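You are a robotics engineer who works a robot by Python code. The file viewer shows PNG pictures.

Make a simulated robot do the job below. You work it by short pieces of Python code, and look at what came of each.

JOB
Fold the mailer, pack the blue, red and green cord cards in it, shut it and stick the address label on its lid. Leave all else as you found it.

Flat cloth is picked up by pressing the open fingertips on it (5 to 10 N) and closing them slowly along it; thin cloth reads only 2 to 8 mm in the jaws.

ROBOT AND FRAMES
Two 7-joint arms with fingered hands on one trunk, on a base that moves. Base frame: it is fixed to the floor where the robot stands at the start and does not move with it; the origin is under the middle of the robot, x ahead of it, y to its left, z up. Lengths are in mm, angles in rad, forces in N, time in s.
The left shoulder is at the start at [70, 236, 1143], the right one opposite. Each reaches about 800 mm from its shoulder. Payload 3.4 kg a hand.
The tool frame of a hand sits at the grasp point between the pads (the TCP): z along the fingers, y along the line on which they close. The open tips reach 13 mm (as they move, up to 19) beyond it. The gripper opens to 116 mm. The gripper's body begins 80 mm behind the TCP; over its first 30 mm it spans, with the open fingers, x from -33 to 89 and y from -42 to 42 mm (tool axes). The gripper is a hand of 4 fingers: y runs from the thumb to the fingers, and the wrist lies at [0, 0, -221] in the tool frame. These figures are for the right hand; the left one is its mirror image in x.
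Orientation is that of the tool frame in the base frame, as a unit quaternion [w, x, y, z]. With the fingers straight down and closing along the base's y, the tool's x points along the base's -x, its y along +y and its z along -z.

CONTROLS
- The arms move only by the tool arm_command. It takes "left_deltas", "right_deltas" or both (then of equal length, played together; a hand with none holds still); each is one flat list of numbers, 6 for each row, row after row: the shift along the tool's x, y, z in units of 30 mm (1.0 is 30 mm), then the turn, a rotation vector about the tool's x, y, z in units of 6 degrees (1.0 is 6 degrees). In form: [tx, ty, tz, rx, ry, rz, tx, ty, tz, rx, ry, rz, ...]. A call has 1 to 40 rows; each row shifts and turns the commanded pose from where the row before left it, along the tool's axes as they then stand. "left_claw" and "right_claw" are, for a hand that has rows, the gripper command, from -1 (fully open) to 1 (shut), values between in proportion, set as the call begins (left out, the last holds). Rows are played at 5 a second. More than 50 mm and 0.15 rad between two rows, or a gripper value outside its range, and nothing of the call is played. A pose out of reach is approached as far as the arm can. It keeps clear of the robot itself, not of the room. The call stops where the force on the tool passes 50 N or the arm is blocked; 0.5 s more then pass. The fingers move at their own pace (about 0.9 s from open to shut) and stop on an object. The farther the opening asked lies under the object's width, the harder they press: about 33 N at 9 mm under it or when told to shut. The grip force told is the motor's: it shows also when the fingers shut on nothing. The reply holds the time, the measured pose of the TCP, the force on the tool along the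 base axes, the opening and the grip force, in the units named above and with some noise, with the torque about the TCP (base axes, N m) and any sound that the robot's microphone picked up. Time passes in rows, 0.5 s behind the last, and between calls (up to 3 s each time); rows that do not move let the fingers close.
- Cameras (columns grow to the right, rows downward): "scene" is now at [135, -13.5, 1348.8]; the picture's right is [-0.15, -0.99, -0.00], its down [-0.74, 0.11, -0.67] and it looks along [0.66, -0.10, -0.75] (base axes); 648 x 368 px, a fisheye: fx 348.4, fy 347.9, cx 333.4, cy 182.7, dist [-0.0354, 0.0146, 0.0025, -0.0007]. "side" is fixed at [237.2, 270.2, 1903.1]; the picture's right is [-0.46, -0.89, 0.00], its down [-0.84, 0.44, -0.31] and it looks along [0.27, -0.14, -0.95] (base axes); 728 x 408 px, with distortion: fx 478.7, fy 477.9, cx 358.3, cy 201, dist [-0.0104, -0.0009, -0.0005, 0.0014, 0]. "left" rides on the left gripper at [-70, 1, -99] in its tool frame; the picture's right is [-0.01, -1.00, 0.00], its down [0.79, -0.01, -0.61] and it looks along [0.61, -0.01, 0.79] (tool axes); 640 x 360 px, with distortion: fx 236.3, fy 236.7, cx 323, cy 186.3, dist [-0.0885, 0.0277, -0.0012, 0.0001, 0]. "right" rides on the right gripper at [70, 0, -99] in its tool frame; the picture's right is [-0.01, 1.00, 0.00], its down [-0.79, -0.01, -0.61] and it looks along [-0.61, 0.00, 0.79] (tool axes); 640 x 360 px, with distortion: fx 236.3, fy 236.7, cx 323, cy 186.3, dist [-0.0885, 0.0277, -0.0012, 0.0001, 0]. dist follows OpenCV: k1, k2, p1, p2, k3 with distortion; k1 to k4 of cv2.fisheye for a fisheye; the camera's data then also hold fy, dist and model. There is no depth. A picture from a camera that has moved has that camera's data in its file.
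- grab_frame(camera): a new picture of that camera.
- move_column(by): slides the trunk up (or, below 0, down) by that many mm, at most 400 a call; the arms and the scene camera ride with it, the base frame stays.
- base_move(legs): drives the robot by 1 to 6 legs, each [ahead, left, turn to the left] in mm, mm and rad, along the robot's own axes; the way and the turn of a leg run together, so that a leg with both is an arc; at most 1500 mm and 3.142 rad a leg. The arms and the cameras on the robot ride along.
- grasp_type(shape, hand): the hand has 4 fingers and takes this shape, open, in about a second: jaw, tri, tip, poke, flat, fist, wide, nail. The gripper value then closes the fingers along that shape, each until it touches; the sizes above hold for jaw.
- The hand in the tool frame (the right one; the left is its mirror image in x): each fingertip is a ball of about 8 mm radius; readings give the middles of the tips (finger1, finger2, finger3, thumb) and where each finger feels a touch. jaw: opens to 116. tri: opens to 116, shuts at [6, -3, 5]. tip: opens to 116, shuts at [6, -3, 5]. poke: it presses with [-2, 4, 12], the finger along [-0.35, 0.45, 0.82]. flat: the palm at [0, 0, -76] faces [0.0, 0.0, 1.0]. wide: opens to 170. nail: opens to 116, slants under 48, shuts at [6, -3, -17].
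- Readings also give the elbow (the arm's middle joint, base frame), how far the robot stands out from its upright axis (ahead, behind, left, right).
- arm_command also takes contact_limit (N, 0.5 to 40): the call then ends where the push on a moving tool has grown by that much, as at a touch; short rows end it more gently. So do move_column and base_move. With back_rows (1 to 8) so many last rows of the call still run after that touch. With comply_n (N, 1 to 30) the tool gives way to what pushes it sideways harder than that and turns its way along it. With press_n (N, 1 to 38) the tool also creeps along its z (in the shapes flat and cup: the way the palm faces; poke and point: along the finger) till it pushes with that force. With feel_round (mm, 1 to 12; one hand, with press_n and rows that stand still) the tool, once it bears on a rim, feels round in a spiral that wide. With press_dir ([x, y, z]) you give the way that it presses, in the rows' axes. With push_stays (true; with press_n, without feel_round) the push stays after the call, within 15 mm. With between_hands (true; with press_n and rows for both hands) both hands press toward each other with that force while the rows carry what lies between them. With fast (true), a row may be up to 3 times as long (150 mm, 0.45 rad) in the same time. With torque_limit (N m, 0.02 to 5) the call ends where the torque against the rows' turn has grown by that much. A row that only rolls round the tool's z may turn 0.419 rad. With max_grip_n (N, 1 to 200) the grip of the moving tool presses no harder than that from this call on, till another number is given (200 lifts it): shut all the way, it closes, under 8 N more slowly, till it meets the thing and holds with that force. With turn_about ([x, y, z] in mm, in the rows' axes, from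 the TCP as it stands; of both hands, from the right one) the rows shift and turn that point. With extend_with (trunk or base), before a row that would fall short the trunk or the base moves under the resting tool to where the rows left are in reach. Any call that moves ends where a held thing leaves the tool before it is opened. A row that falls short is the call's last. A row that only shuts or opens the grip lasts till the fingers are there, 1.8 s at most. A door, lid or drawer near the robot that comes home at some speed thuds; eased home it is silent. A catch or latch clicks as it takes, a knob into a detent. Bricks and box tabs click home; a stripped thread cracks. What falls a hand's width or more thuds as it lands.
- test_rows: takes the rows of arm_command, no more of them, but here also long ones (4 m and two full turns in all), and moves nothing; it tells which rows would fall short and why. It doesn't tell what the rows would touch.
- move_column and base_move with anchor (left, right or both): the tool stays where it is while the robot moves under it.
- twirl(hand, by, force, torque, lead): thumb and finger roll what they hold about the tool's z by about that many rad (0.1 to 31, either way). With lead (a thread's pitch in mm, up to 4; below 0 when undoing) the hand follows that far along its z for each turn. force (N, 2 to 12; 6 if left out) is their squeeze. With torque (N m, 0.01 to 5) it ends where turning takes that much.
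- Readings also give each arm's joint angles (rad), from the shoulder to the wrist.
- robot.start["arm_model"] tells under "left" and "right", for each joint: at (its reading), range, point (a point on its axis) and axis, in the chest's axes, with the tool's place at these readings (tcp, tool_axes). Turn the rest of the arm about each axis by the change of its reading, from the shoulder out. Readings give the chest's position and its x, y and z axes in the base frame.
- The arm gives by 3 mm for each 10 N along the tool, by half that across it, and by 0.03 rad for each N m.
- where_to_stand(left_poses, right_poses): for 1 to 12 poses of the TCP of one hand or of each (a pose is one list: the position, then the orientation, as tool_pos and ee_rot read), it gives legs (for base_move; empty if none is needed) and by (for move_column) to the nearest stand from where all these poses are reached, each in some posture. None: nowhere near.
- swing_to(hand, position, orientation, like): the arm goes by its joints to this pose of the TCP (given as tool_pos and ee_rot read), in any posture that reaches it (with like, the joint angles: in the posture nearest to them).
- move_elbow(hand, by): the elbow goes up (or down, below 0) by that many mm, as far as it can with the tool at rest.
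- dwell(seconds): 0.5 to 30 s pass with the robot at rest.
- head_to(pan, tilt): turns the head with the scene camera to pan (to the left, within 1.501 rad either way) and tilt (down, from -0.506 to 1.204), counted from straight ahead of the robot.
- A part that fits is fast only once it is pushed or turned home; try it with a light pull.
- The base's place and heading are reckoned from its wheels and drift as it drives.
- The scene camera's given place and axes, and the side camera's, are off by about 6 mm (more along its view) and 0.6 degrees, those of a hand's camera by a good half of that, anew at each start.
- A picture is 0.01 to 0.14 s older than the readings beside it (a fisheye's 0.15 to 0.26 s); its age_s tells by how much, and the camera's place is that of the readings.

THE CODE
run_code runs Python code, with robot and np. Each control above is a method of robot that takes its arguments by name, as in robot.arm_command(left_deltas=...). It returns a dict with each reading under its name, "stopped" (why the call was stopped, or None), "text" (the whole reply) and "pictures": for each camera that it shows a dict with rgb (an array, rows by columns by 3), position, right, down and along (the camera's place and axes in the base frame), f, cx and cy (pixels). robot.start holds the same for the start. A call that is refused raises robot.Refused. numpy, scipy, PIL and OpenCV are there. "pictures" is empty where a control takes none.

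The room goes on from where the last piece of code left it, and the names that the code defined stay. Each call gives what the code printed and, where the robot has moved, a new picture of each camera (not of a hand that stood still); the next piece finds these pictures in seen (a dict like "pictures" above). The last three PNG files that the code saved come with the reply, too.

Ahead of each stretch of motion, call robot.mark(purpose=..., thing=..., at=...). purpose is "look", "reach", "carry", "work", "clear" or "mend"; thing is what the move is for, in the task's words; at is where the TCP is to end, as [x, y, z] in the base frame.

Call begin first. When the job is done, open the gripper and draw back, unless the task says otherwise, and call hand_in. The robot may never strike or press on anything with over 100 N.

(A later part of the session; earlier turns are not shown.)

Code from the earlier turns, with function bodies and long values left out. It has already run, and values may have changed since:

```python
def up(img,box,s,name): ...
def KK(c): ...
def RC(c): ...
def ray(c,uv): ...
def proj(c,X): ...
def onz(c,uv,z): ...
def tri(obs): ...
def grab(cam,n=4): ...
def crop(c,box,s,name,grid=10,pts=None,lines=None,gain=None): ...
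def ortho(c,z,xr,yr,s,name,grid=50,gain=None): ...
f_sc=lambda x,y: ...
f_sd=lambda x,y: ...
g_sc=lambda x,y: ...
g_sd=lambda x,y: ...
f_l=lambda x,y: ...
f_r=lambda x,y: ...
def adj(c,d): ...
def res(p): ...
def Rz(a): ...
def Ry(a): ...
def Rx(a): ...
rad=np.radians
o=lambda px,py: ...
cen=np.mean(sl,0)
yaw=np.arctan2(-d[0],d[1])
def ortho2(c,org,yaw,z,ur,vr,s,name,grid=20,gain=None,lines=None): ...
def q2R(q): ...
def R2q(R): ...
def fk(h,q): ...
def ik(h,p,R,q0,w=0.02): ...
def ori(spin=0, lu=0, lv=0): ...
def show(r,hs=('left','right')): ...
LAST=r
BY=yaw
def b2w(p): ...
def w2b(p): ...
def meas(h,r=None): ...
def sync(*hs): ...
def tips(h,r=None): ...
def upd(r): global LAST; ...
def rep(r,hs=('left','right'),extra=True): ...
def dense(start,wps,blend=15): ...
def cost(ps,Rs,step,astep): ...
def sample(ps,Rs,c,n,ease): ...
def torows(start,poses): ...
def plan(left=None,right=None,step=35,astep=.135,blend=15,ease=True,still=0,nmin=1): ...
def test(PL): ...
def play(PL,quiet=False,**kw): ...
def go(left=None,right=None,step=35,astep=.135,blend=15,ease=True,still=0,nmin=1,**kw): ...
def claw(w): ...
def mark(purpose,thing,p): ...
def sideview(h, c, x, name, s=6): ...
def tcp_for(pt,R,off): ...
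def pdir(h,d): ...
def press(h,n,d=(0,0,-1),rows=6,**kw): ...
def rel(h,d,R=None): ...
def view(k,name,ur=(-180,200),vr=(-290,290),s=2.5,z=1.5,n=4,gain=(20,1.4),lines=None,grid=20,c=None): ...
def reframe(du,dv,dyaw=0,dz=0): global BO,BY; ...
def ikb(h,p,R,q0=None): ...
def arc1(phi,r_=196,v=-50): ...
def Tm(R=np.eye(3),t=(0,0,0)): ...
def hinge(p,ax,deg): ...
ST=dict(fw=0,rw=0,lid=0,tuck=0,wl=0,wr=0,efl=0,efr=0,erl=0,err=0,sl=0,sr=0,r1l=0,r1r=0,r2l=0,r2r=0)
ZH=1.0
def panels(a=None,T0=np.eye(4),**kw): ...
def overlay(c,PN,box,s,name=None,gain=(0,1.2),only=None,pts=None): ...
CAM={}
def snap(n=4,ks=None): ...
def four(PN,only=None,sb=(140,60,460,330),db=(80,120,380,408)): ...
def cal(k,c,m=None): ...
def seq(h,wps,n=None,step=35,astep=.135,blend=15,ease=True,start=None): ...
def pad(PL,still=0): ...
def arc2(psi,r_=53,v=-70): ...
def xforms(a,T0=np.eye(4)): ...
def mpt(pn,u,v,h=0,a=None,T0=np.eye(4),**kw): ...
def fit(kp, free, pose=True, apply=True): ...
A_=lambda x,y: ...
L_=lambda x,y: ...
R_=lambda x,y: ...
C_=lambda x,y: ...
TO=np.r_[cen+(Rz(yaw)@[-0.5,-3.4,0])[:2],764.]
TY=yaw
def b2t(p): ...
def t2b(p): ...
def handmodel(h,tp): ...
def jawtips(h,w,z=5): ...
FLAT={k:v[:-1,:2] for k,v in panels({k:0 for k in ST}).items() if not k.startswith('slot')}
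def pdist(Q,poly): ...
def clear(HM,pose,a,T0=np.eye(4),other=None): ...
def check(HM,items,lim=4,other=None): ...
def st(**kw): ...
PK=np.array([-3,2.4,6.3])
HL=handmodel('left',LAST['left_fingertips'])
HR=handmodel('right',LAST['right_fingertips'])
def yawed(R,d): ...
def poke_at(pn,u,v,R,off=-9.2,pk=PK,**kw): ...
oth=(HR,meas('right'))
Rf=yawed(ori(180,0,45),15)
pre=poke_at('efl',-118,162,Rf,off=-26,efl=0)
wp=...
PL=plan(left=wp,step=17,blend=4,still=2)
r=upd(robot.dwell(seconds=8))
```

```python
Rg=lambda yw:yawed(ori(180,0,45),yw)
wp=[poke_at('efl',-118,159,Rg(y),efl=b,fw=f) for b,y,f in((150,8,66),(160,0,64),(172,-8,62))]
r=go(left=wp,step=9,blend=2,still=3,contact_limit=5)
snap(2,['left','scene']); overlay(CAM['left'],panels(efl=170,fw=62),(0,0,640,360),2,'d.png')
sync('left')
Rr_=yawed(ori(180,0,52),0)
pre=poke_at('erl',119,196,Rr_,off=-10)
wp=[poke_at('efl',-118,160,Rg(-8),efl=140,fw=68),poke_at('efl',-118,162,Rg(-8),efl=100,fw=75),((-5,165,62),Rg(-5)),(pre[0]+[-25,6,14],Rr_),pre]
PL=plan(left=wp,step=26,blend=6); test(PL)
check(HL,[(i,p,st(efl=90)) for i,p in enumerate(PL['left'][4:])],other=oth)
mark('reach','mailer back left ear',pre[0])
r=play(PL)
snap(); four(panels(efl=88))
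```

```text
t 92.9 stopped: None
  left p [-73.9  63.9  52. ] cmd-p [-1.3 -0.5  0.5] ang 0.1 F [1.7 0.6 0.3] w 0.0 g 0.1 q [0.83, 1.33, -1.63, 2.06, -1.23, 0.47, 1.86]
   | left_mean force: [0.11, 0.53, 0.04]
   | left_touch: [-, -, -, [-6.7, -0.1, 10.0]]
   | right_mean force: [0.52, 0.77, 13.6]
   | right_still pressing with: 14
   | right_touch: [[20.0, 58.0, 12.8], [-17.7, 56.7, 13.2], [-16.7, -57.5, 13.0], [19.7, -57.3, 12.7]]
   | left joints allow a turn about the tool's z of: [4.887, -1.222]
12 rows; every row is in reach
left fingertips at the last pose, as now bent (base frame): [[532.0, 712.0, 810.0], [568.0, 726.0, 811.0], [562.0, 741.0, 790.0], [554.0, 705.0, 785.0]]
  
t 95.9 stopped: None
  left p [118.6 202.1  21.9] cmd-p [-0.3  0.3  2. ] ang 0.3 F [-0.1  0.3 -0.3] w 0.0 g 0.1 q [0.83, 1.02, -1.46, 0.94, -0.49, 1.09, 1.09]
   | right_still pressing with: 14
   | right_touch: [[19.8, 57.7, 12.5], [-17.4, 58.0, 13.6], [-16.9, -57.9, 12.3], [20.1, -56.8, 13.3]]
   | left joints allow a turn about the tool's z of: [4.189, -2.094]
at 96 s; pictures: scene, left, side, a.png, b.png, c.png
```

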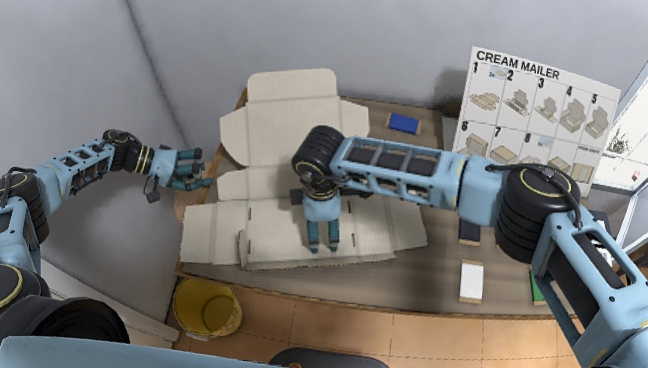

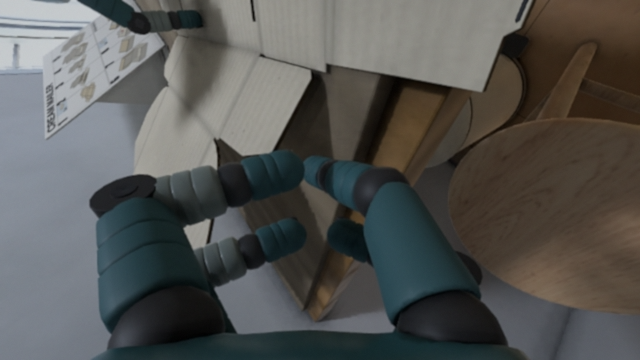

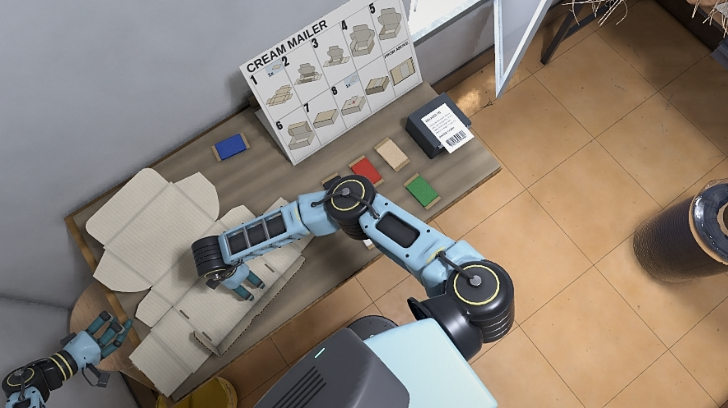

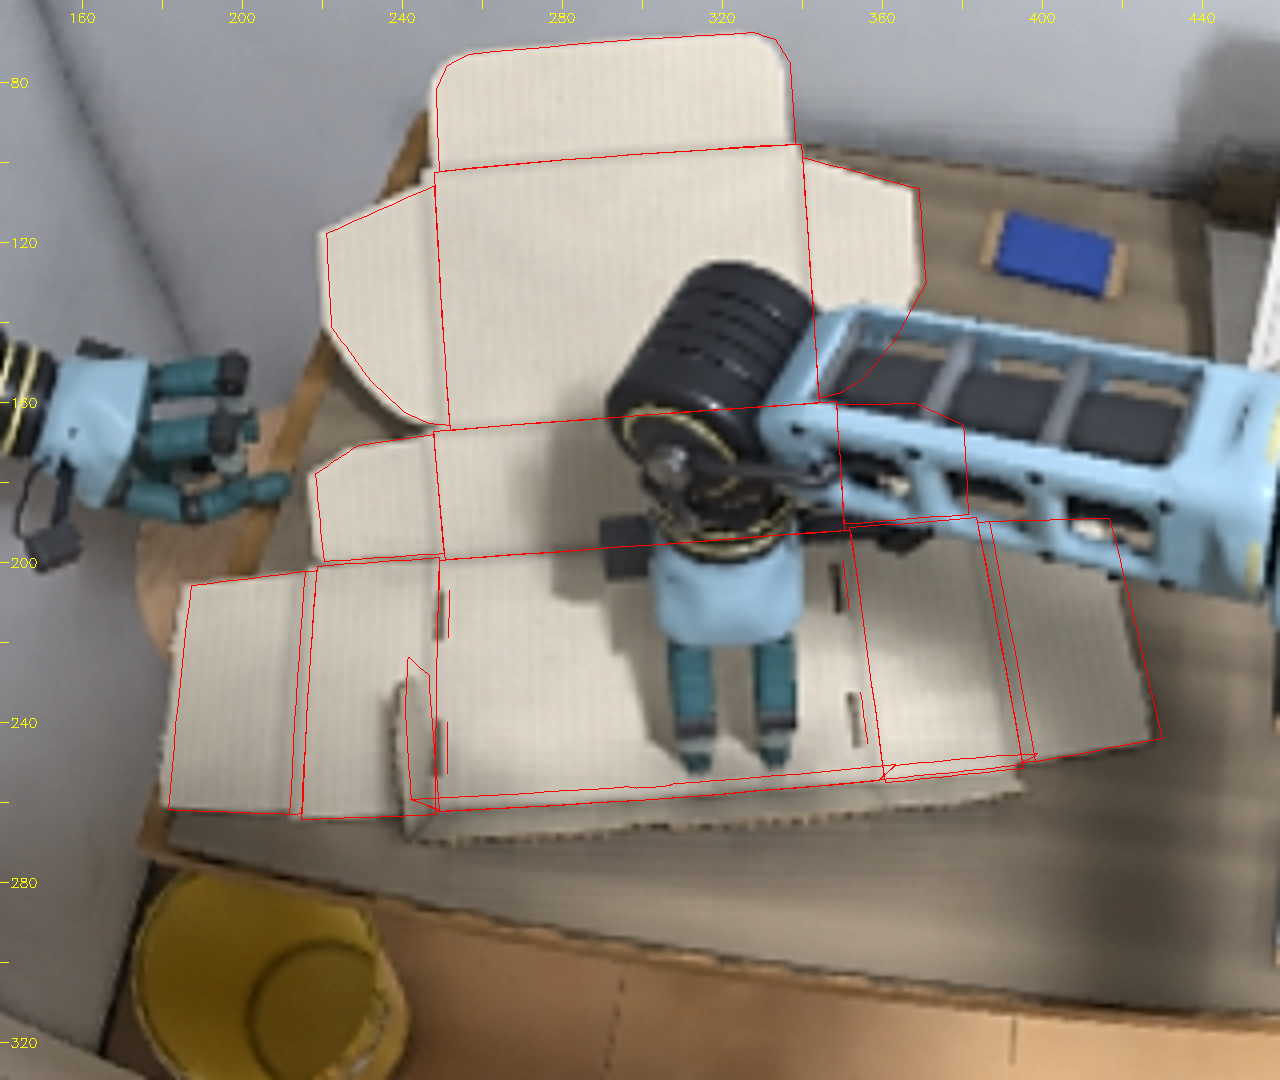

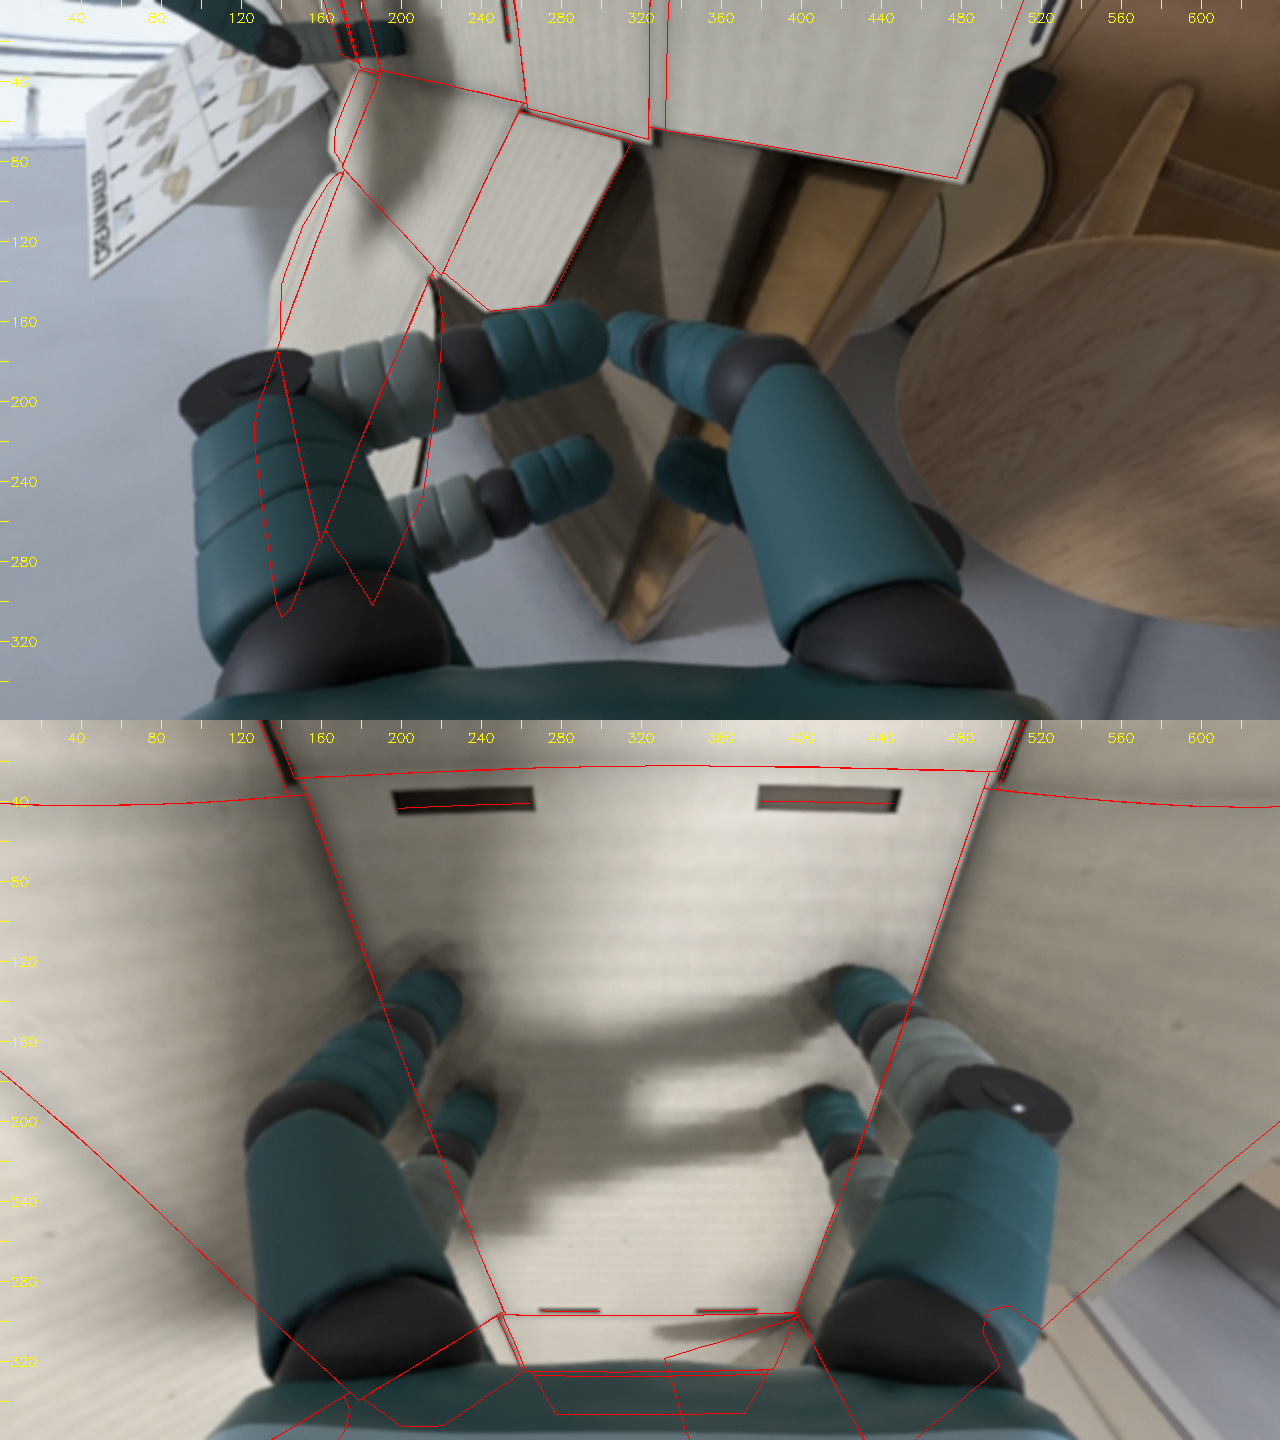

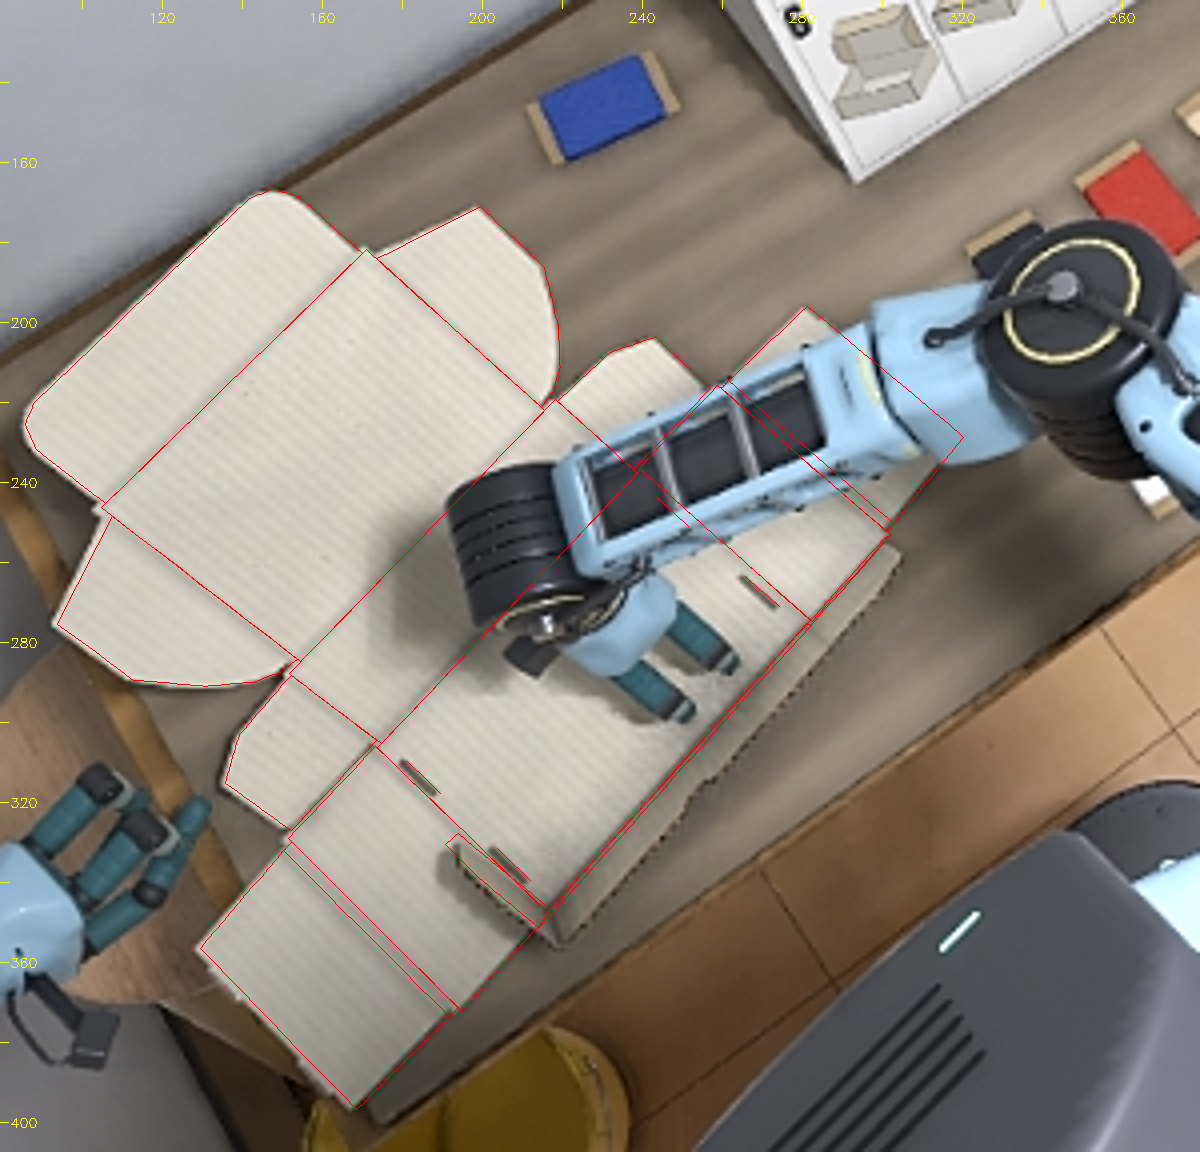

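```python
ST.update(fw=60,efl=86)
fit([(*C_(558,948),'fw',-140.5,107.5),(*C_(901,555),'efr',-123,-175.5),(*A_(410,843),'fw',-140.5,107.5),(*C_(457,845),'efl',-123,175.5),(*A_(400,685),'efl',-123,175.5),(*A_(1024,790),'efr',-123,-175.5)],['fw','efl'],pose=False)
sync('left')
Rq=lambda yw,ln=52:yawed(ori(180,0,ln),yw)
spec=[(0,119,163,37,0),(10,119,161,39,0),(25,117,159,42,0),(40,113,158,44,0),(60,107,158,45,2),(80,102,158,43,5),(100,99,158,40,8),(120,98,158,37,10),(135,98,158,35,10),(148,98,158,33,10)]
wp=[poke_at('erl',u,v,Rq(y,52-b/148*10),erl=b,rw=w) for b,u,v,w,y in spec]
check(HL,[(s[0],p,st(erl=s[0],rw=s[3])) for s,p in zip(spec,wp)],other=oth)
PL=plan(left=wp,step=12,blend=3,still=3); test(PL)
mark('work','mailer back left ear',wp[-1][0])
r=play(PL)
snap(); four(panels(erl=145,rw=33))
```

```text
pose [0. 0. 0.] {'fw': 60.1, 'efl': 88.0} res [1.  1.2 1.1 4.  0.3 3.4]
  f3t-erl -1@0; f3m-erl -1@0; f0t-erl 4@40; f2m-table 4@0
19 rows; every row is in reach
left fingertips at the last pose, as now bent (base frame): [[543.0, 572.0, 837.0], [576.0, 592.0, 837.0], [565.0, 608.0, 820.0], [563.0, 574.0, 809.0]]
t 99.9 stopped: None
  left p [75.8 74.3 48.3] cmd-p [ 1.   1.7 -0.8] ang 0.3 F [ 0.3 -0.1 -0.7] w 0.0 g 0.0 q [1.07, 1.14, -1.71, 1.7, -1.12, 0.47, 2.05]
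   | left_mean force: [-0.51, 0.67, 0.7]
   | left_touch: [-, -, -, [6.3, 0.2, 12.3]]
   | right_mean force: [0.56, 0.7, 13.5]
   | right_still pressing with: 14
   | right_touch: [[19.6, 58.0, 13.0], [-17.1, 57.9, 13.6], [-17.4, -58.1, 12.6], [19.8, -57.1, 12.4]]
   | left joints allow a turn about the tool's z of: [5.061, -1.745]
at 100 s; pictures: scene, left, side, a.png, b.png, c.png
```

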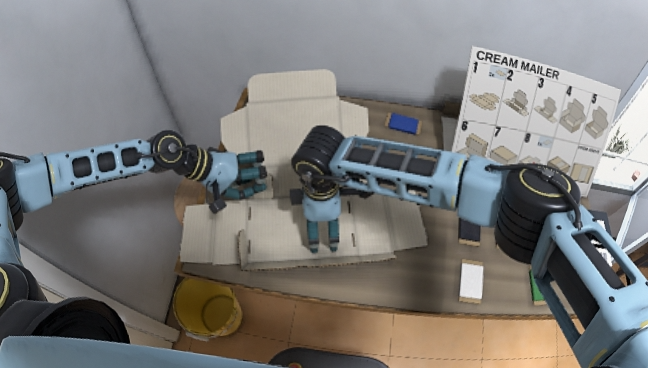

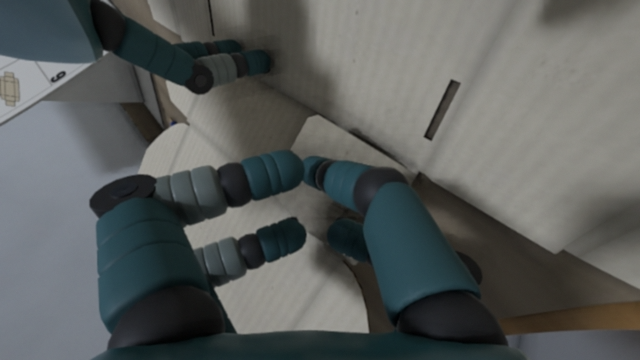

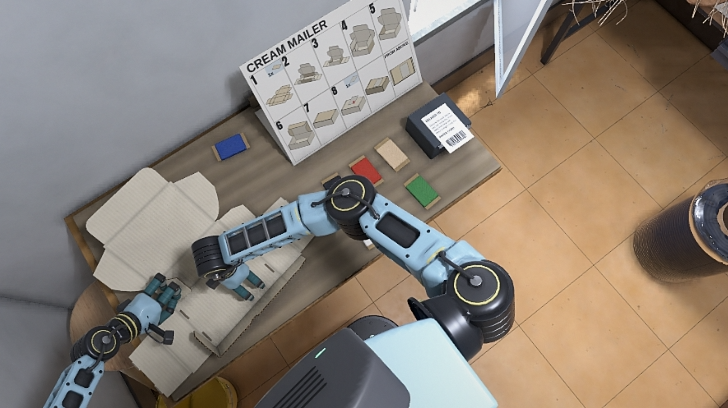

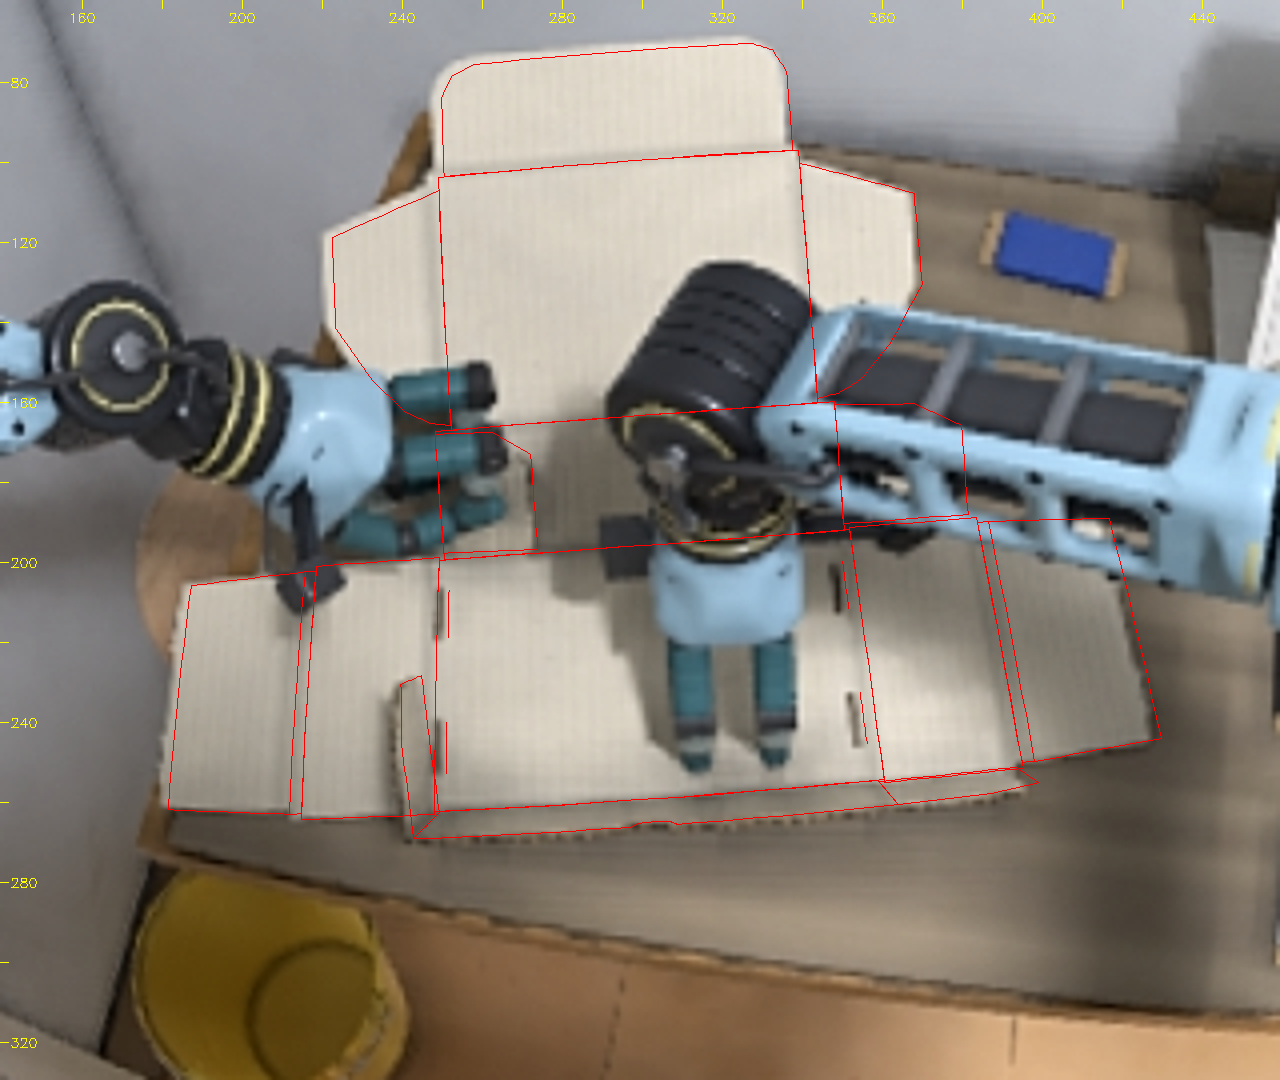

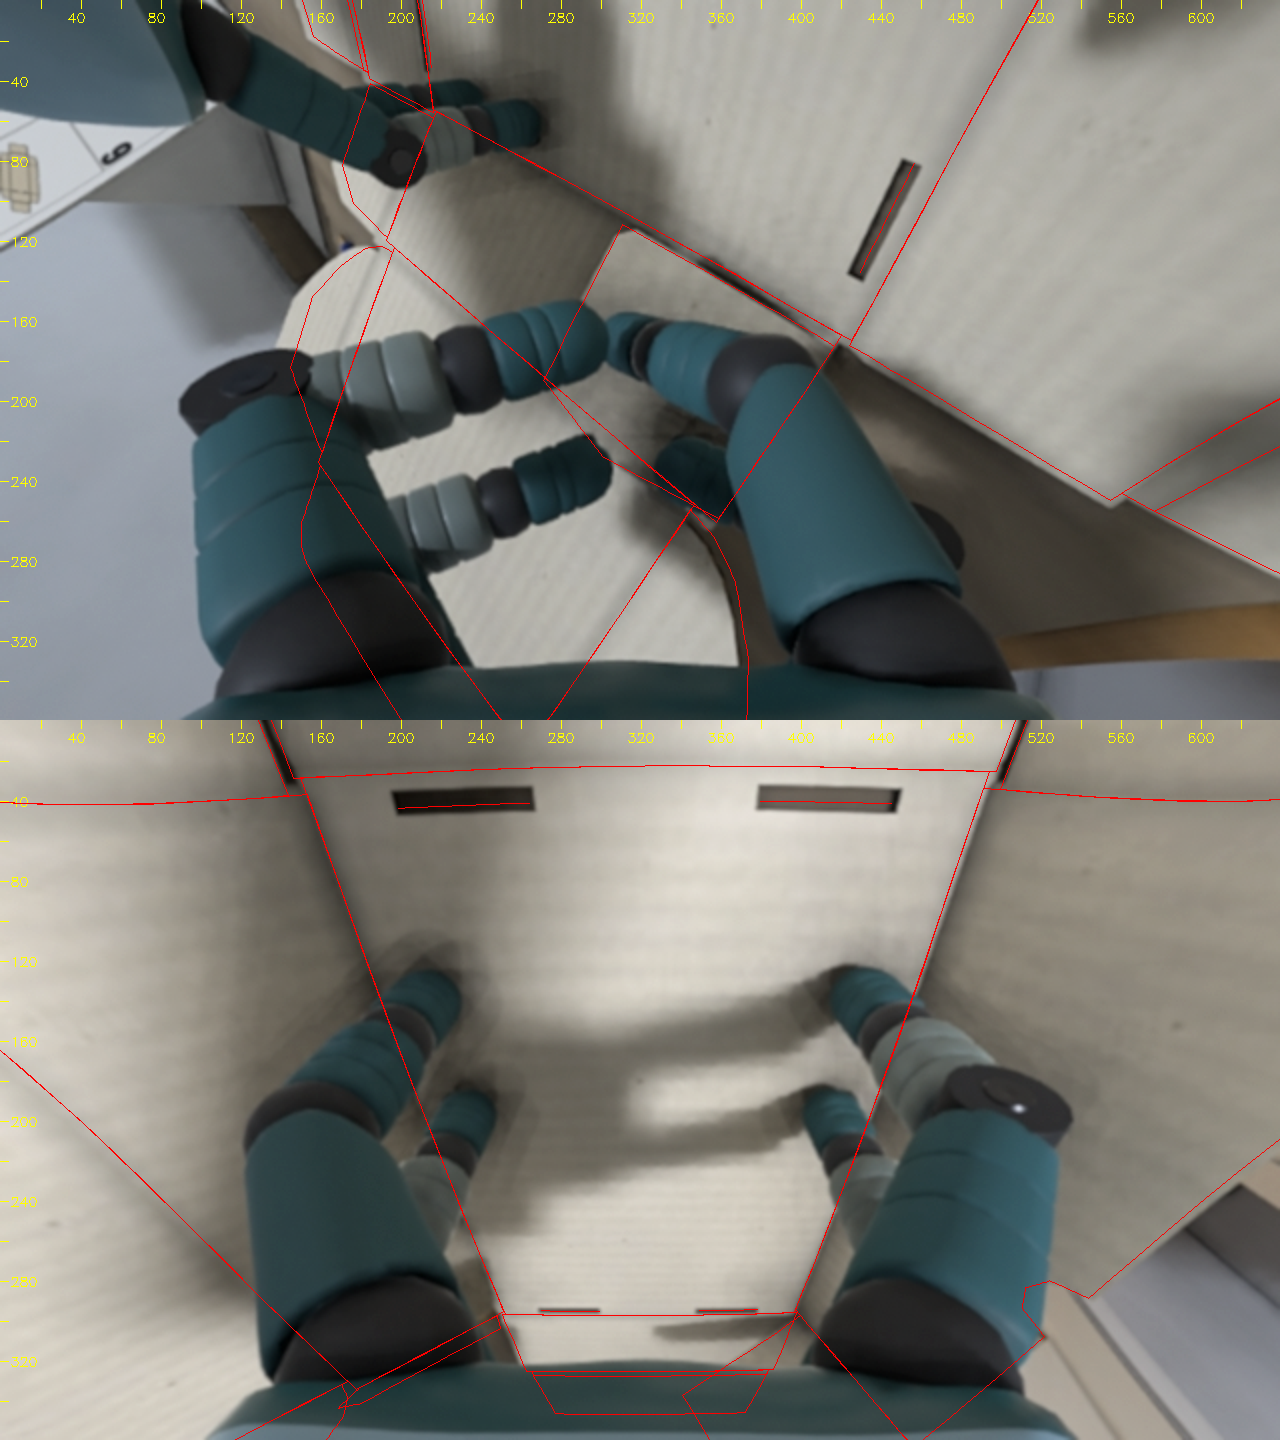

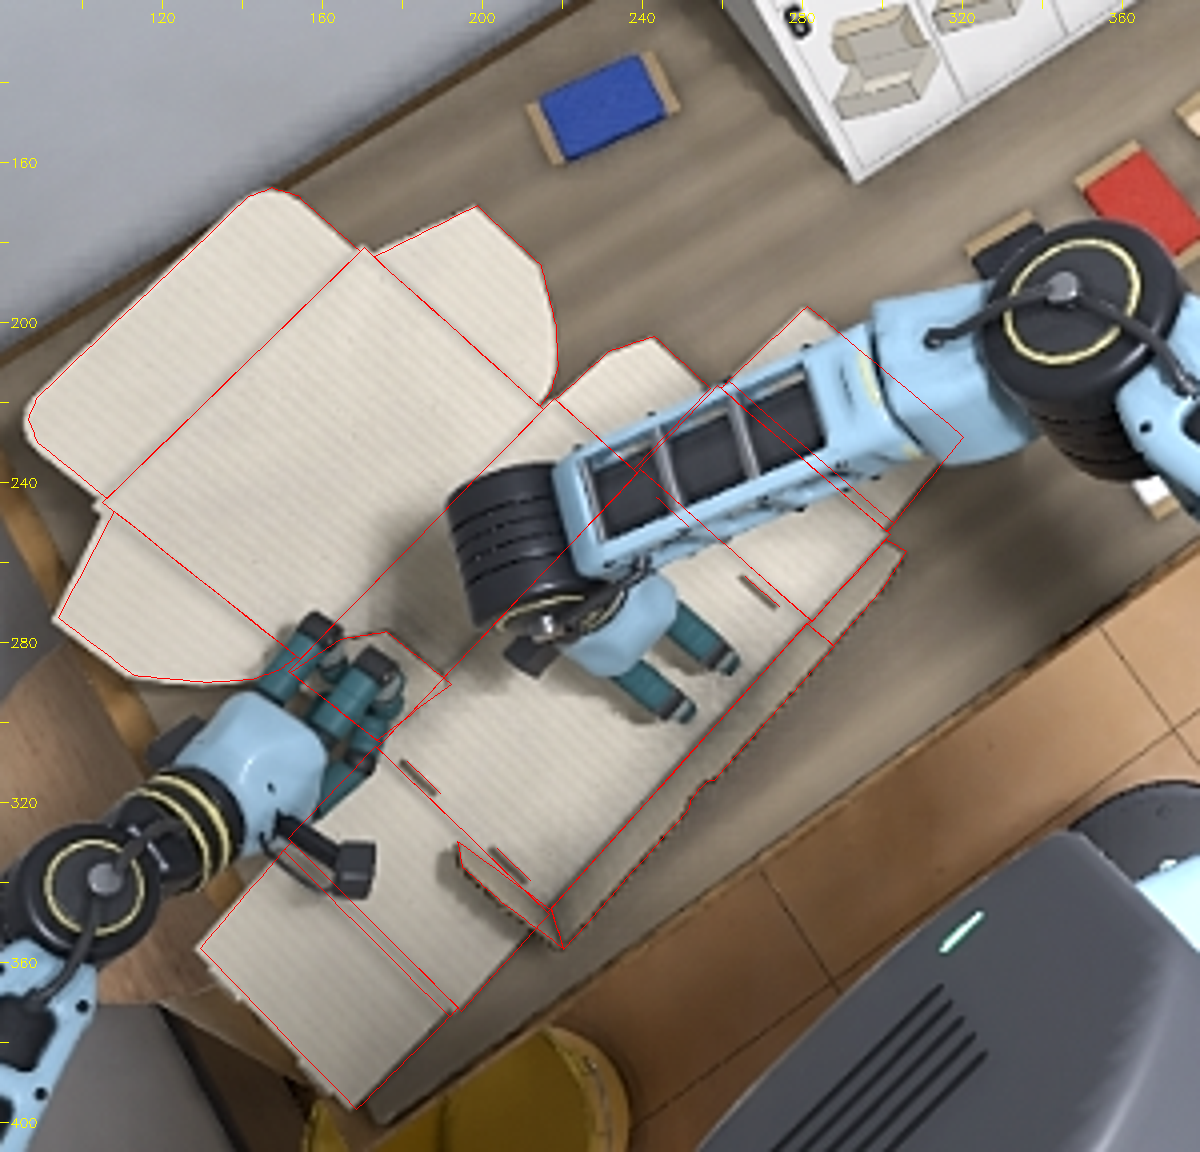

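```python
wp=[poke_at('erl',98,158,Rq(10,40),erl=158,rw=34),poke_at('erl',98,158,Rq(10,38),erl=168,rw=33)]
check(HL,[(1,wp[1],st(erl=168,rw=33))],other=oth)
r=go(left=wp,step=8,blend=2,still=2)
ST.update(erl=86,rw=35)
Rs=yawed(ori(180,0,62),0)
pre=(tcp_for((50,272,-13),Rs,PK),Rs)
wp=[poke_at('erl',98,160,Rq(10,42),erl=135),poke_at('erl',100,162,Rq(8,48),erl=100,off=-12),(tcp_for((58,170,66),Rq(4,54),PK),Rq(4,54)),(tcp_for((50,270,35),Rs,PK),Rs),pre]
PL=plan(left=wp,step=28,blend=7); test(PL)
check(HL,[(i,p,st()) for i,p in enumerate(PL['left'][4:])],other=oth)
mark('reach','mailer left side wall',pre[0])
r=play(PL); print(tips('left')[3],b2t(w2b(r['left_elbow'])))
snap(); four(panels())
```

```text
f3t-erl -2@1
t 101.3 stopped: None
  left p [83.9 64.6 37.6] cmd-p [ 1.2  1.6 -2.3] ang 0.2 F [-0.2 -0.7  0.9] w 0.0 g 0.2 q [1.12, 1.06, -1.76, 1.64, -1.23, 0.49, 2.18]
   | left_mean force: [0.05, -0.12, 0.88]
   | left_touch: [-, -, -, [7.3, -4.7, 12.6]]
   | right_mean force: [0.46, 0.77, 13.56]
   | right_still pressing with: 14
   | right_touch: [[19.9, 58.4, 13.6], [-17.7, 57.8, 13.3], [-16.9, -58.2, 12.3], [20.3, -56.7, 13.1]]
   | left joints allow a turn about the tool's z of: [5.236, -1.571]
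12 rows; every row is in reach
left fingertips at the last pose, as now bent (base frame): [[441.0, 762.0, 775.0], [477.0, 776.0, 775.0], [472.0, 787.0, 752.0], [465.0, 752.0, 750.0]]
  
t 104.3 stopped: None
  left p [ 52.2 277.8 -12.4] cmd-p [0.8 0.9 0.2] ang 0.5 F [-0.  -1.1  0. ] w 0.0 g 0.1 q [0.61, 0.93, -1.4, 0.53, -0.26, 1.45, 0.74]
   | right_still pressing with: 14
   | right_touch: [[19.2, 58.1, 13.0], [-17.8, 58.1, 13.6], [-17.7, -58.1, 12.8], [19.4, -57.9, 13.2]]
   | left joints allow a turn about the tool's z of: [3.84, -2.269]
[ 51.1 273.9 -15.6] [-253.   359.3  302.8]
at 104 s; pictures: scene, left, side, a.png, b.png, c.png
```

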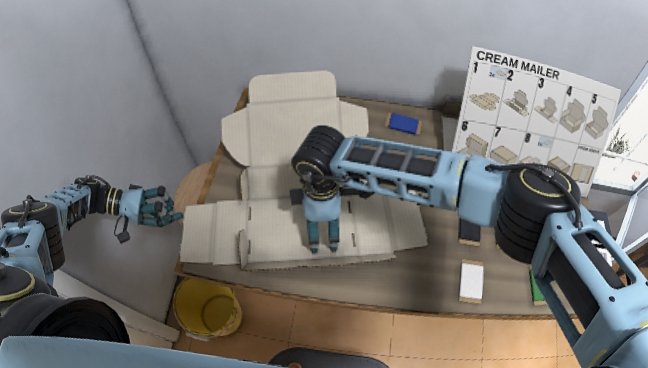

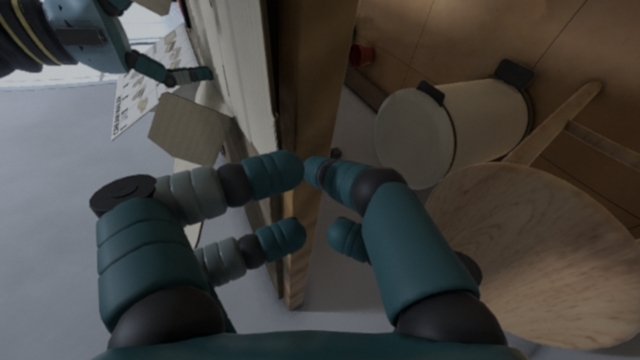

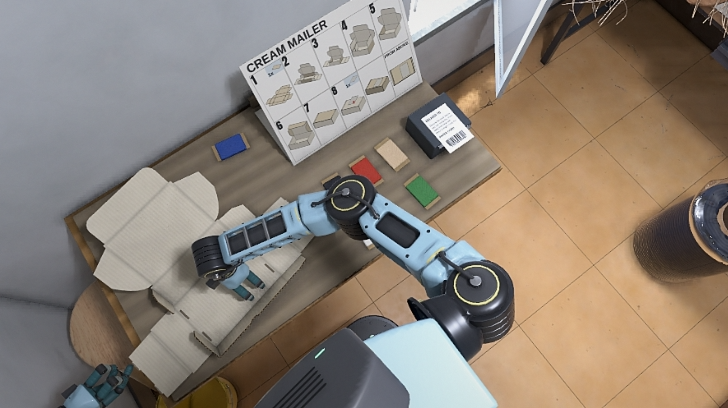

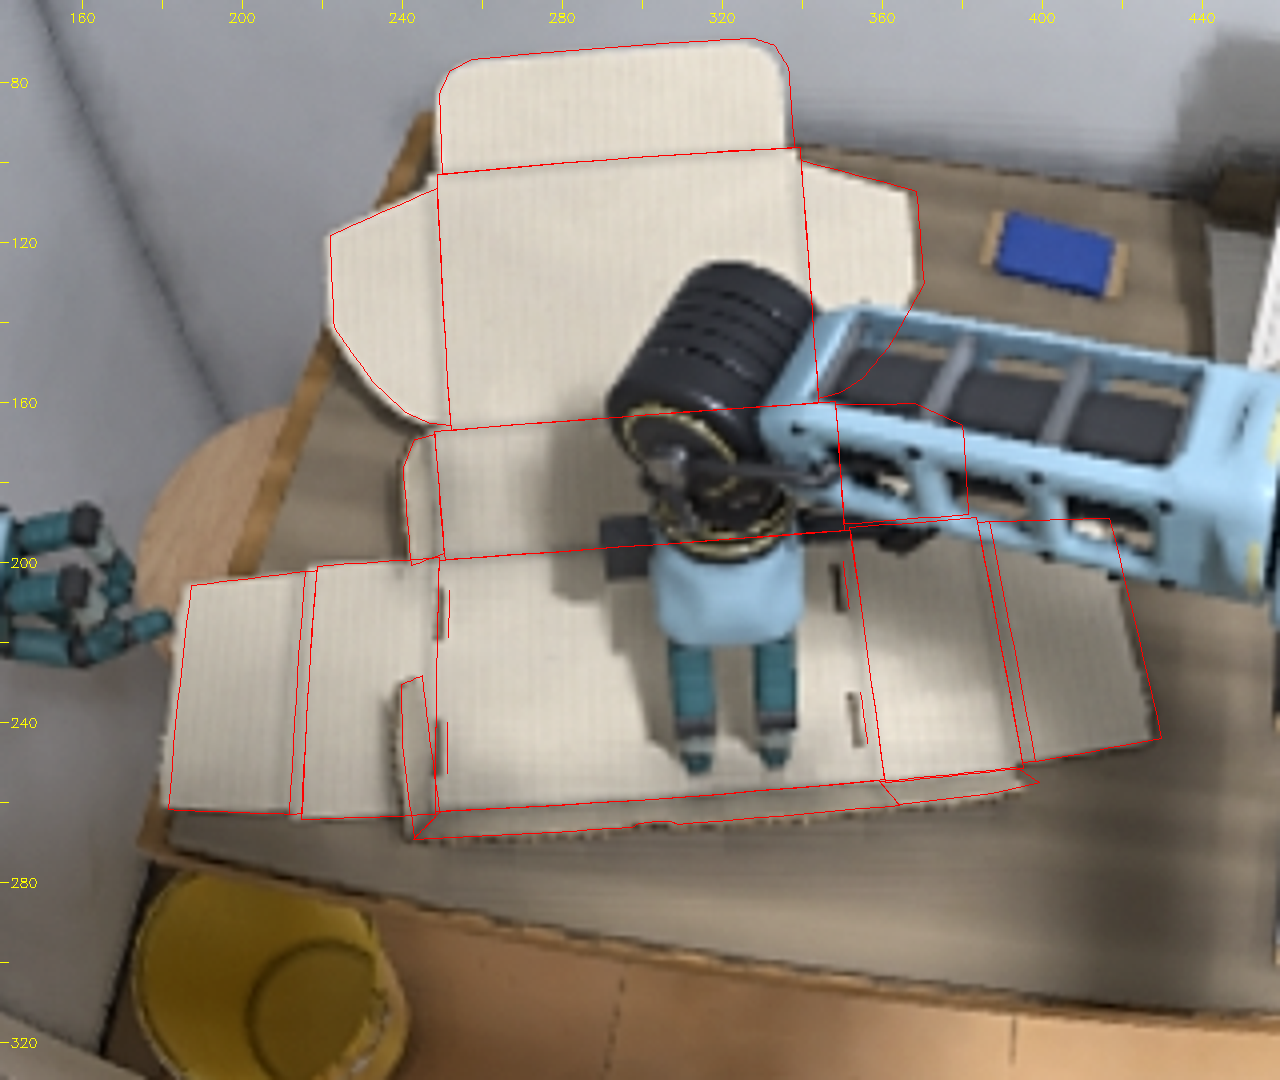

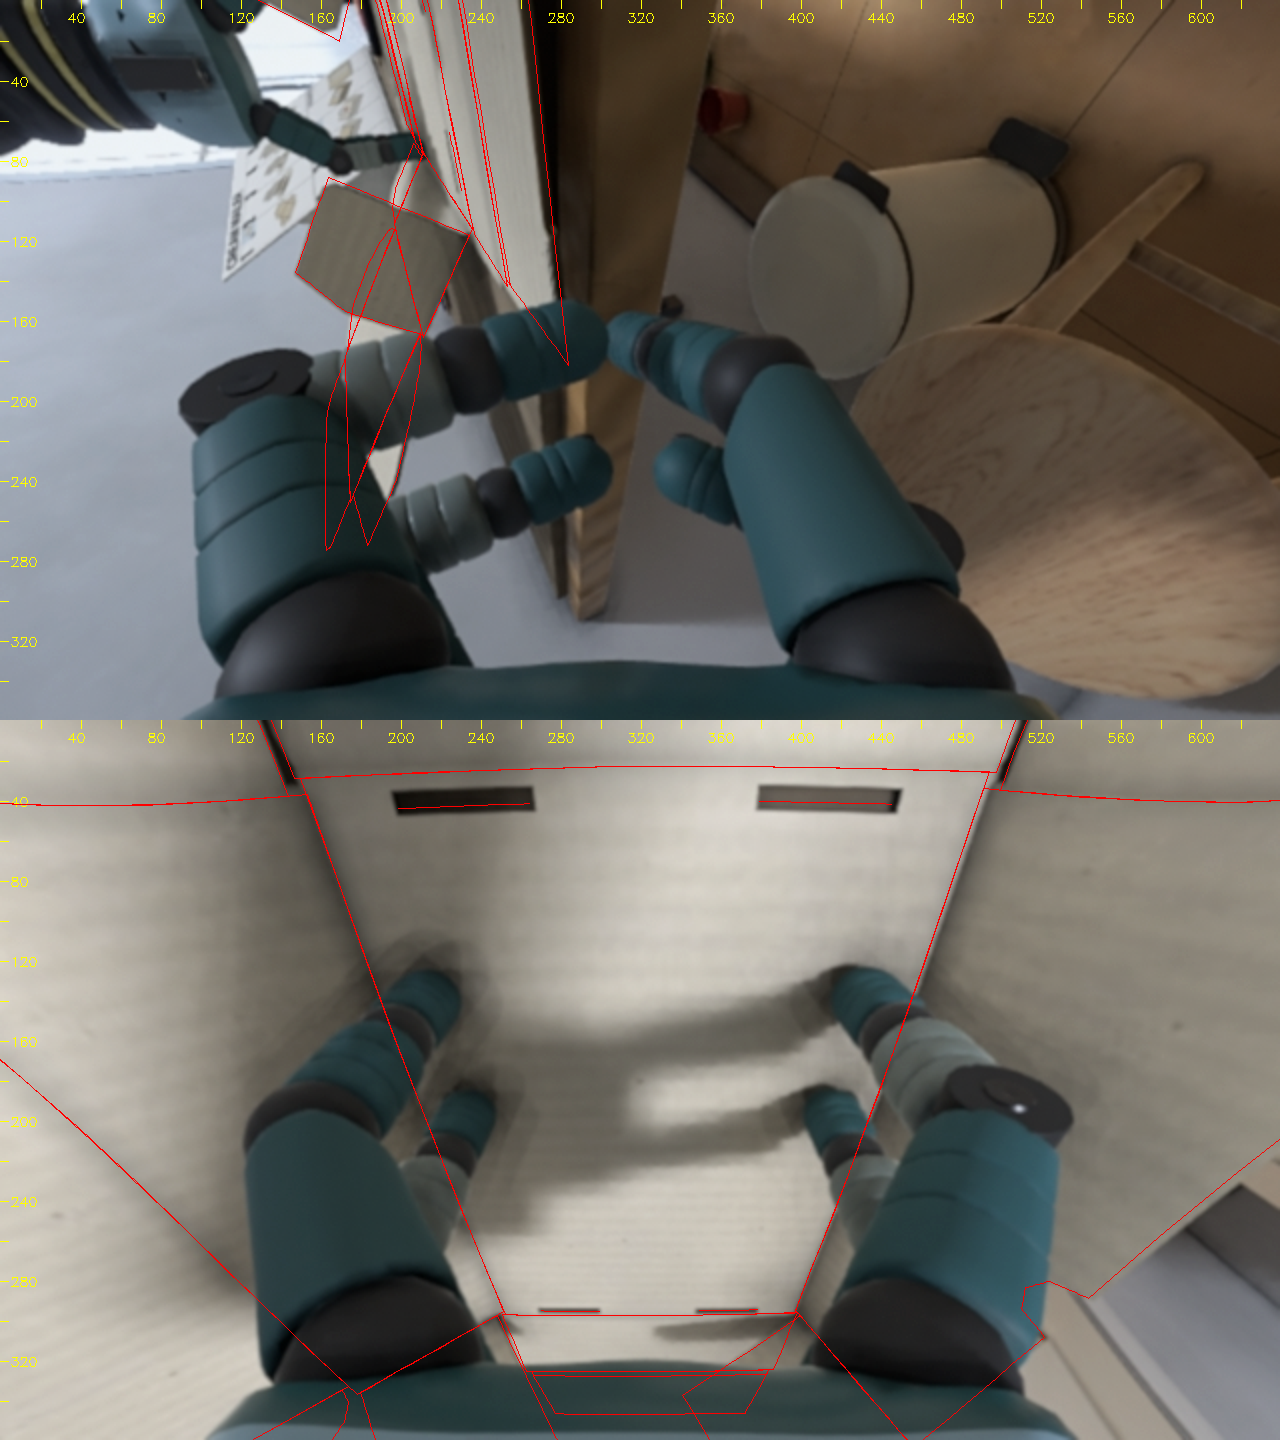

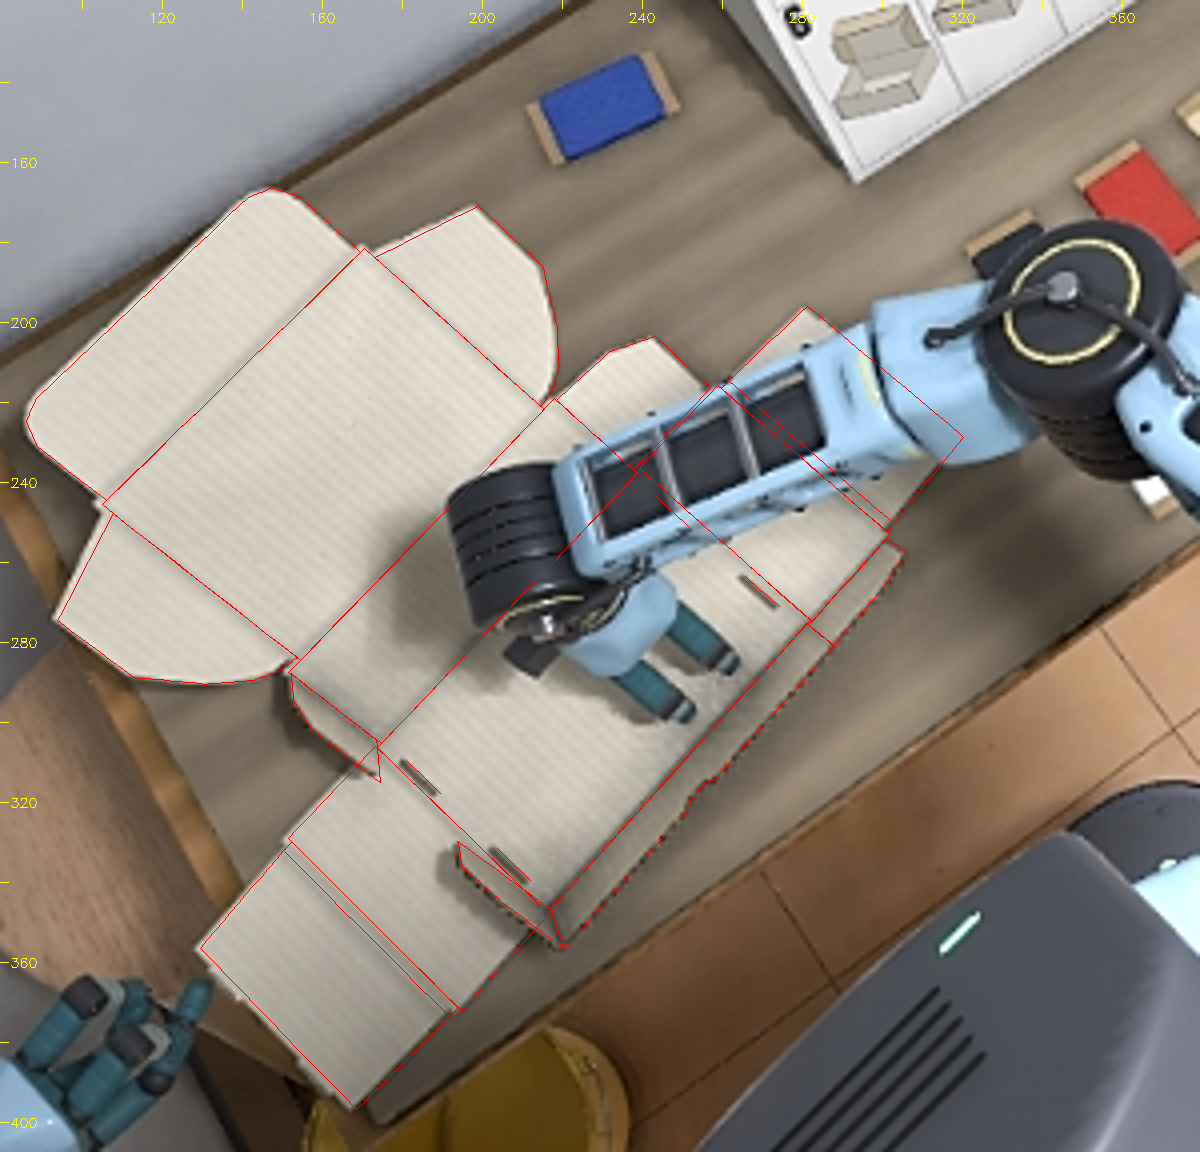

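```python
ST.update(erl=83,rw=33.5)
sync('left')
def fl(g,u=None,vf=240,ln=None):
    R=yawed(ori(180,0,np.interp(g,[0,110],[62,55]) if ln is None else ln),0)
    return poke_at('r2l',np.interp(g,[8,60],[52,10]) if u is None else u,vf,R,sl=g)
wp=[(tcp_for((53,254,-13),Rs,PK),Rs),(tcp_for((53,252,-5),Rs,PK),Rs),(tcp_for((53,248,4),Rs,PK),Rs)]+[fl(g) for g in (10,15,20,30,40,50,60,70,80,90,100,108)]
check(HL,[(g,fl(g),st(sl=g)) for g in (10,15,20,40,60,90,108)],other=oth)
A=seq('left',wp[:4],step=7,blend=1.5,ease=False); B=seq('left',wp[4:],step=20,blend=3,start=A[-1])
PL=pad({'left':A+B},3); test(PL)
mark('work','mailer left side wall',wp[-1][0])
r=play(PL); print(tips('left')[3])
snap(); four(panels(sl=106,r1l=2,r2l=2,efl=110,erl=100))
```

```text
f3t-r2l 1@108; f1t-r2l 3@20; f0t-r2l 3@15
23 rows; every row is in reach
left fingertips at the last pose, as now bent (base frame): [[479.0, 568.0, 918.0], [515.0, 582.0, 918.0], [509.0, 595.0, 897.0], [502.0, 560.0, 892.0]]
t 108.9 stopped: None
  left p [ 15.3  85.1 131.2] cmd-p [-2.3  0.7 -2.6] ang 0.3 F [0.5 1.8 1.3] w 0.0 g 0.1 q [0.84, 1.42, -1.41, 1.94, -0.72, 0.64, 1.58]
   | left_mean force: [0.06, 1.23, 0.74]
   | left_touch: [-, -, -, [-1.8, -2.1, 15.8]]
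   | right_mean force: [0.17, 0.85, 13.49]
   | right_still pressing with: 14
   | right_touch: [[20.2, 58.0, 12.3], [-17.3, 57.9, 12.7], [-17.5, -57.9, 13.2], [20.2, -57.2, 13.1]]
   | left joints allow a turn about the tool's z of: [4.712, -1.396]
[ 14.2  81.5 127.5]
at 109 s; pictures: scene, left, side, a.png, b.png, c.png
```

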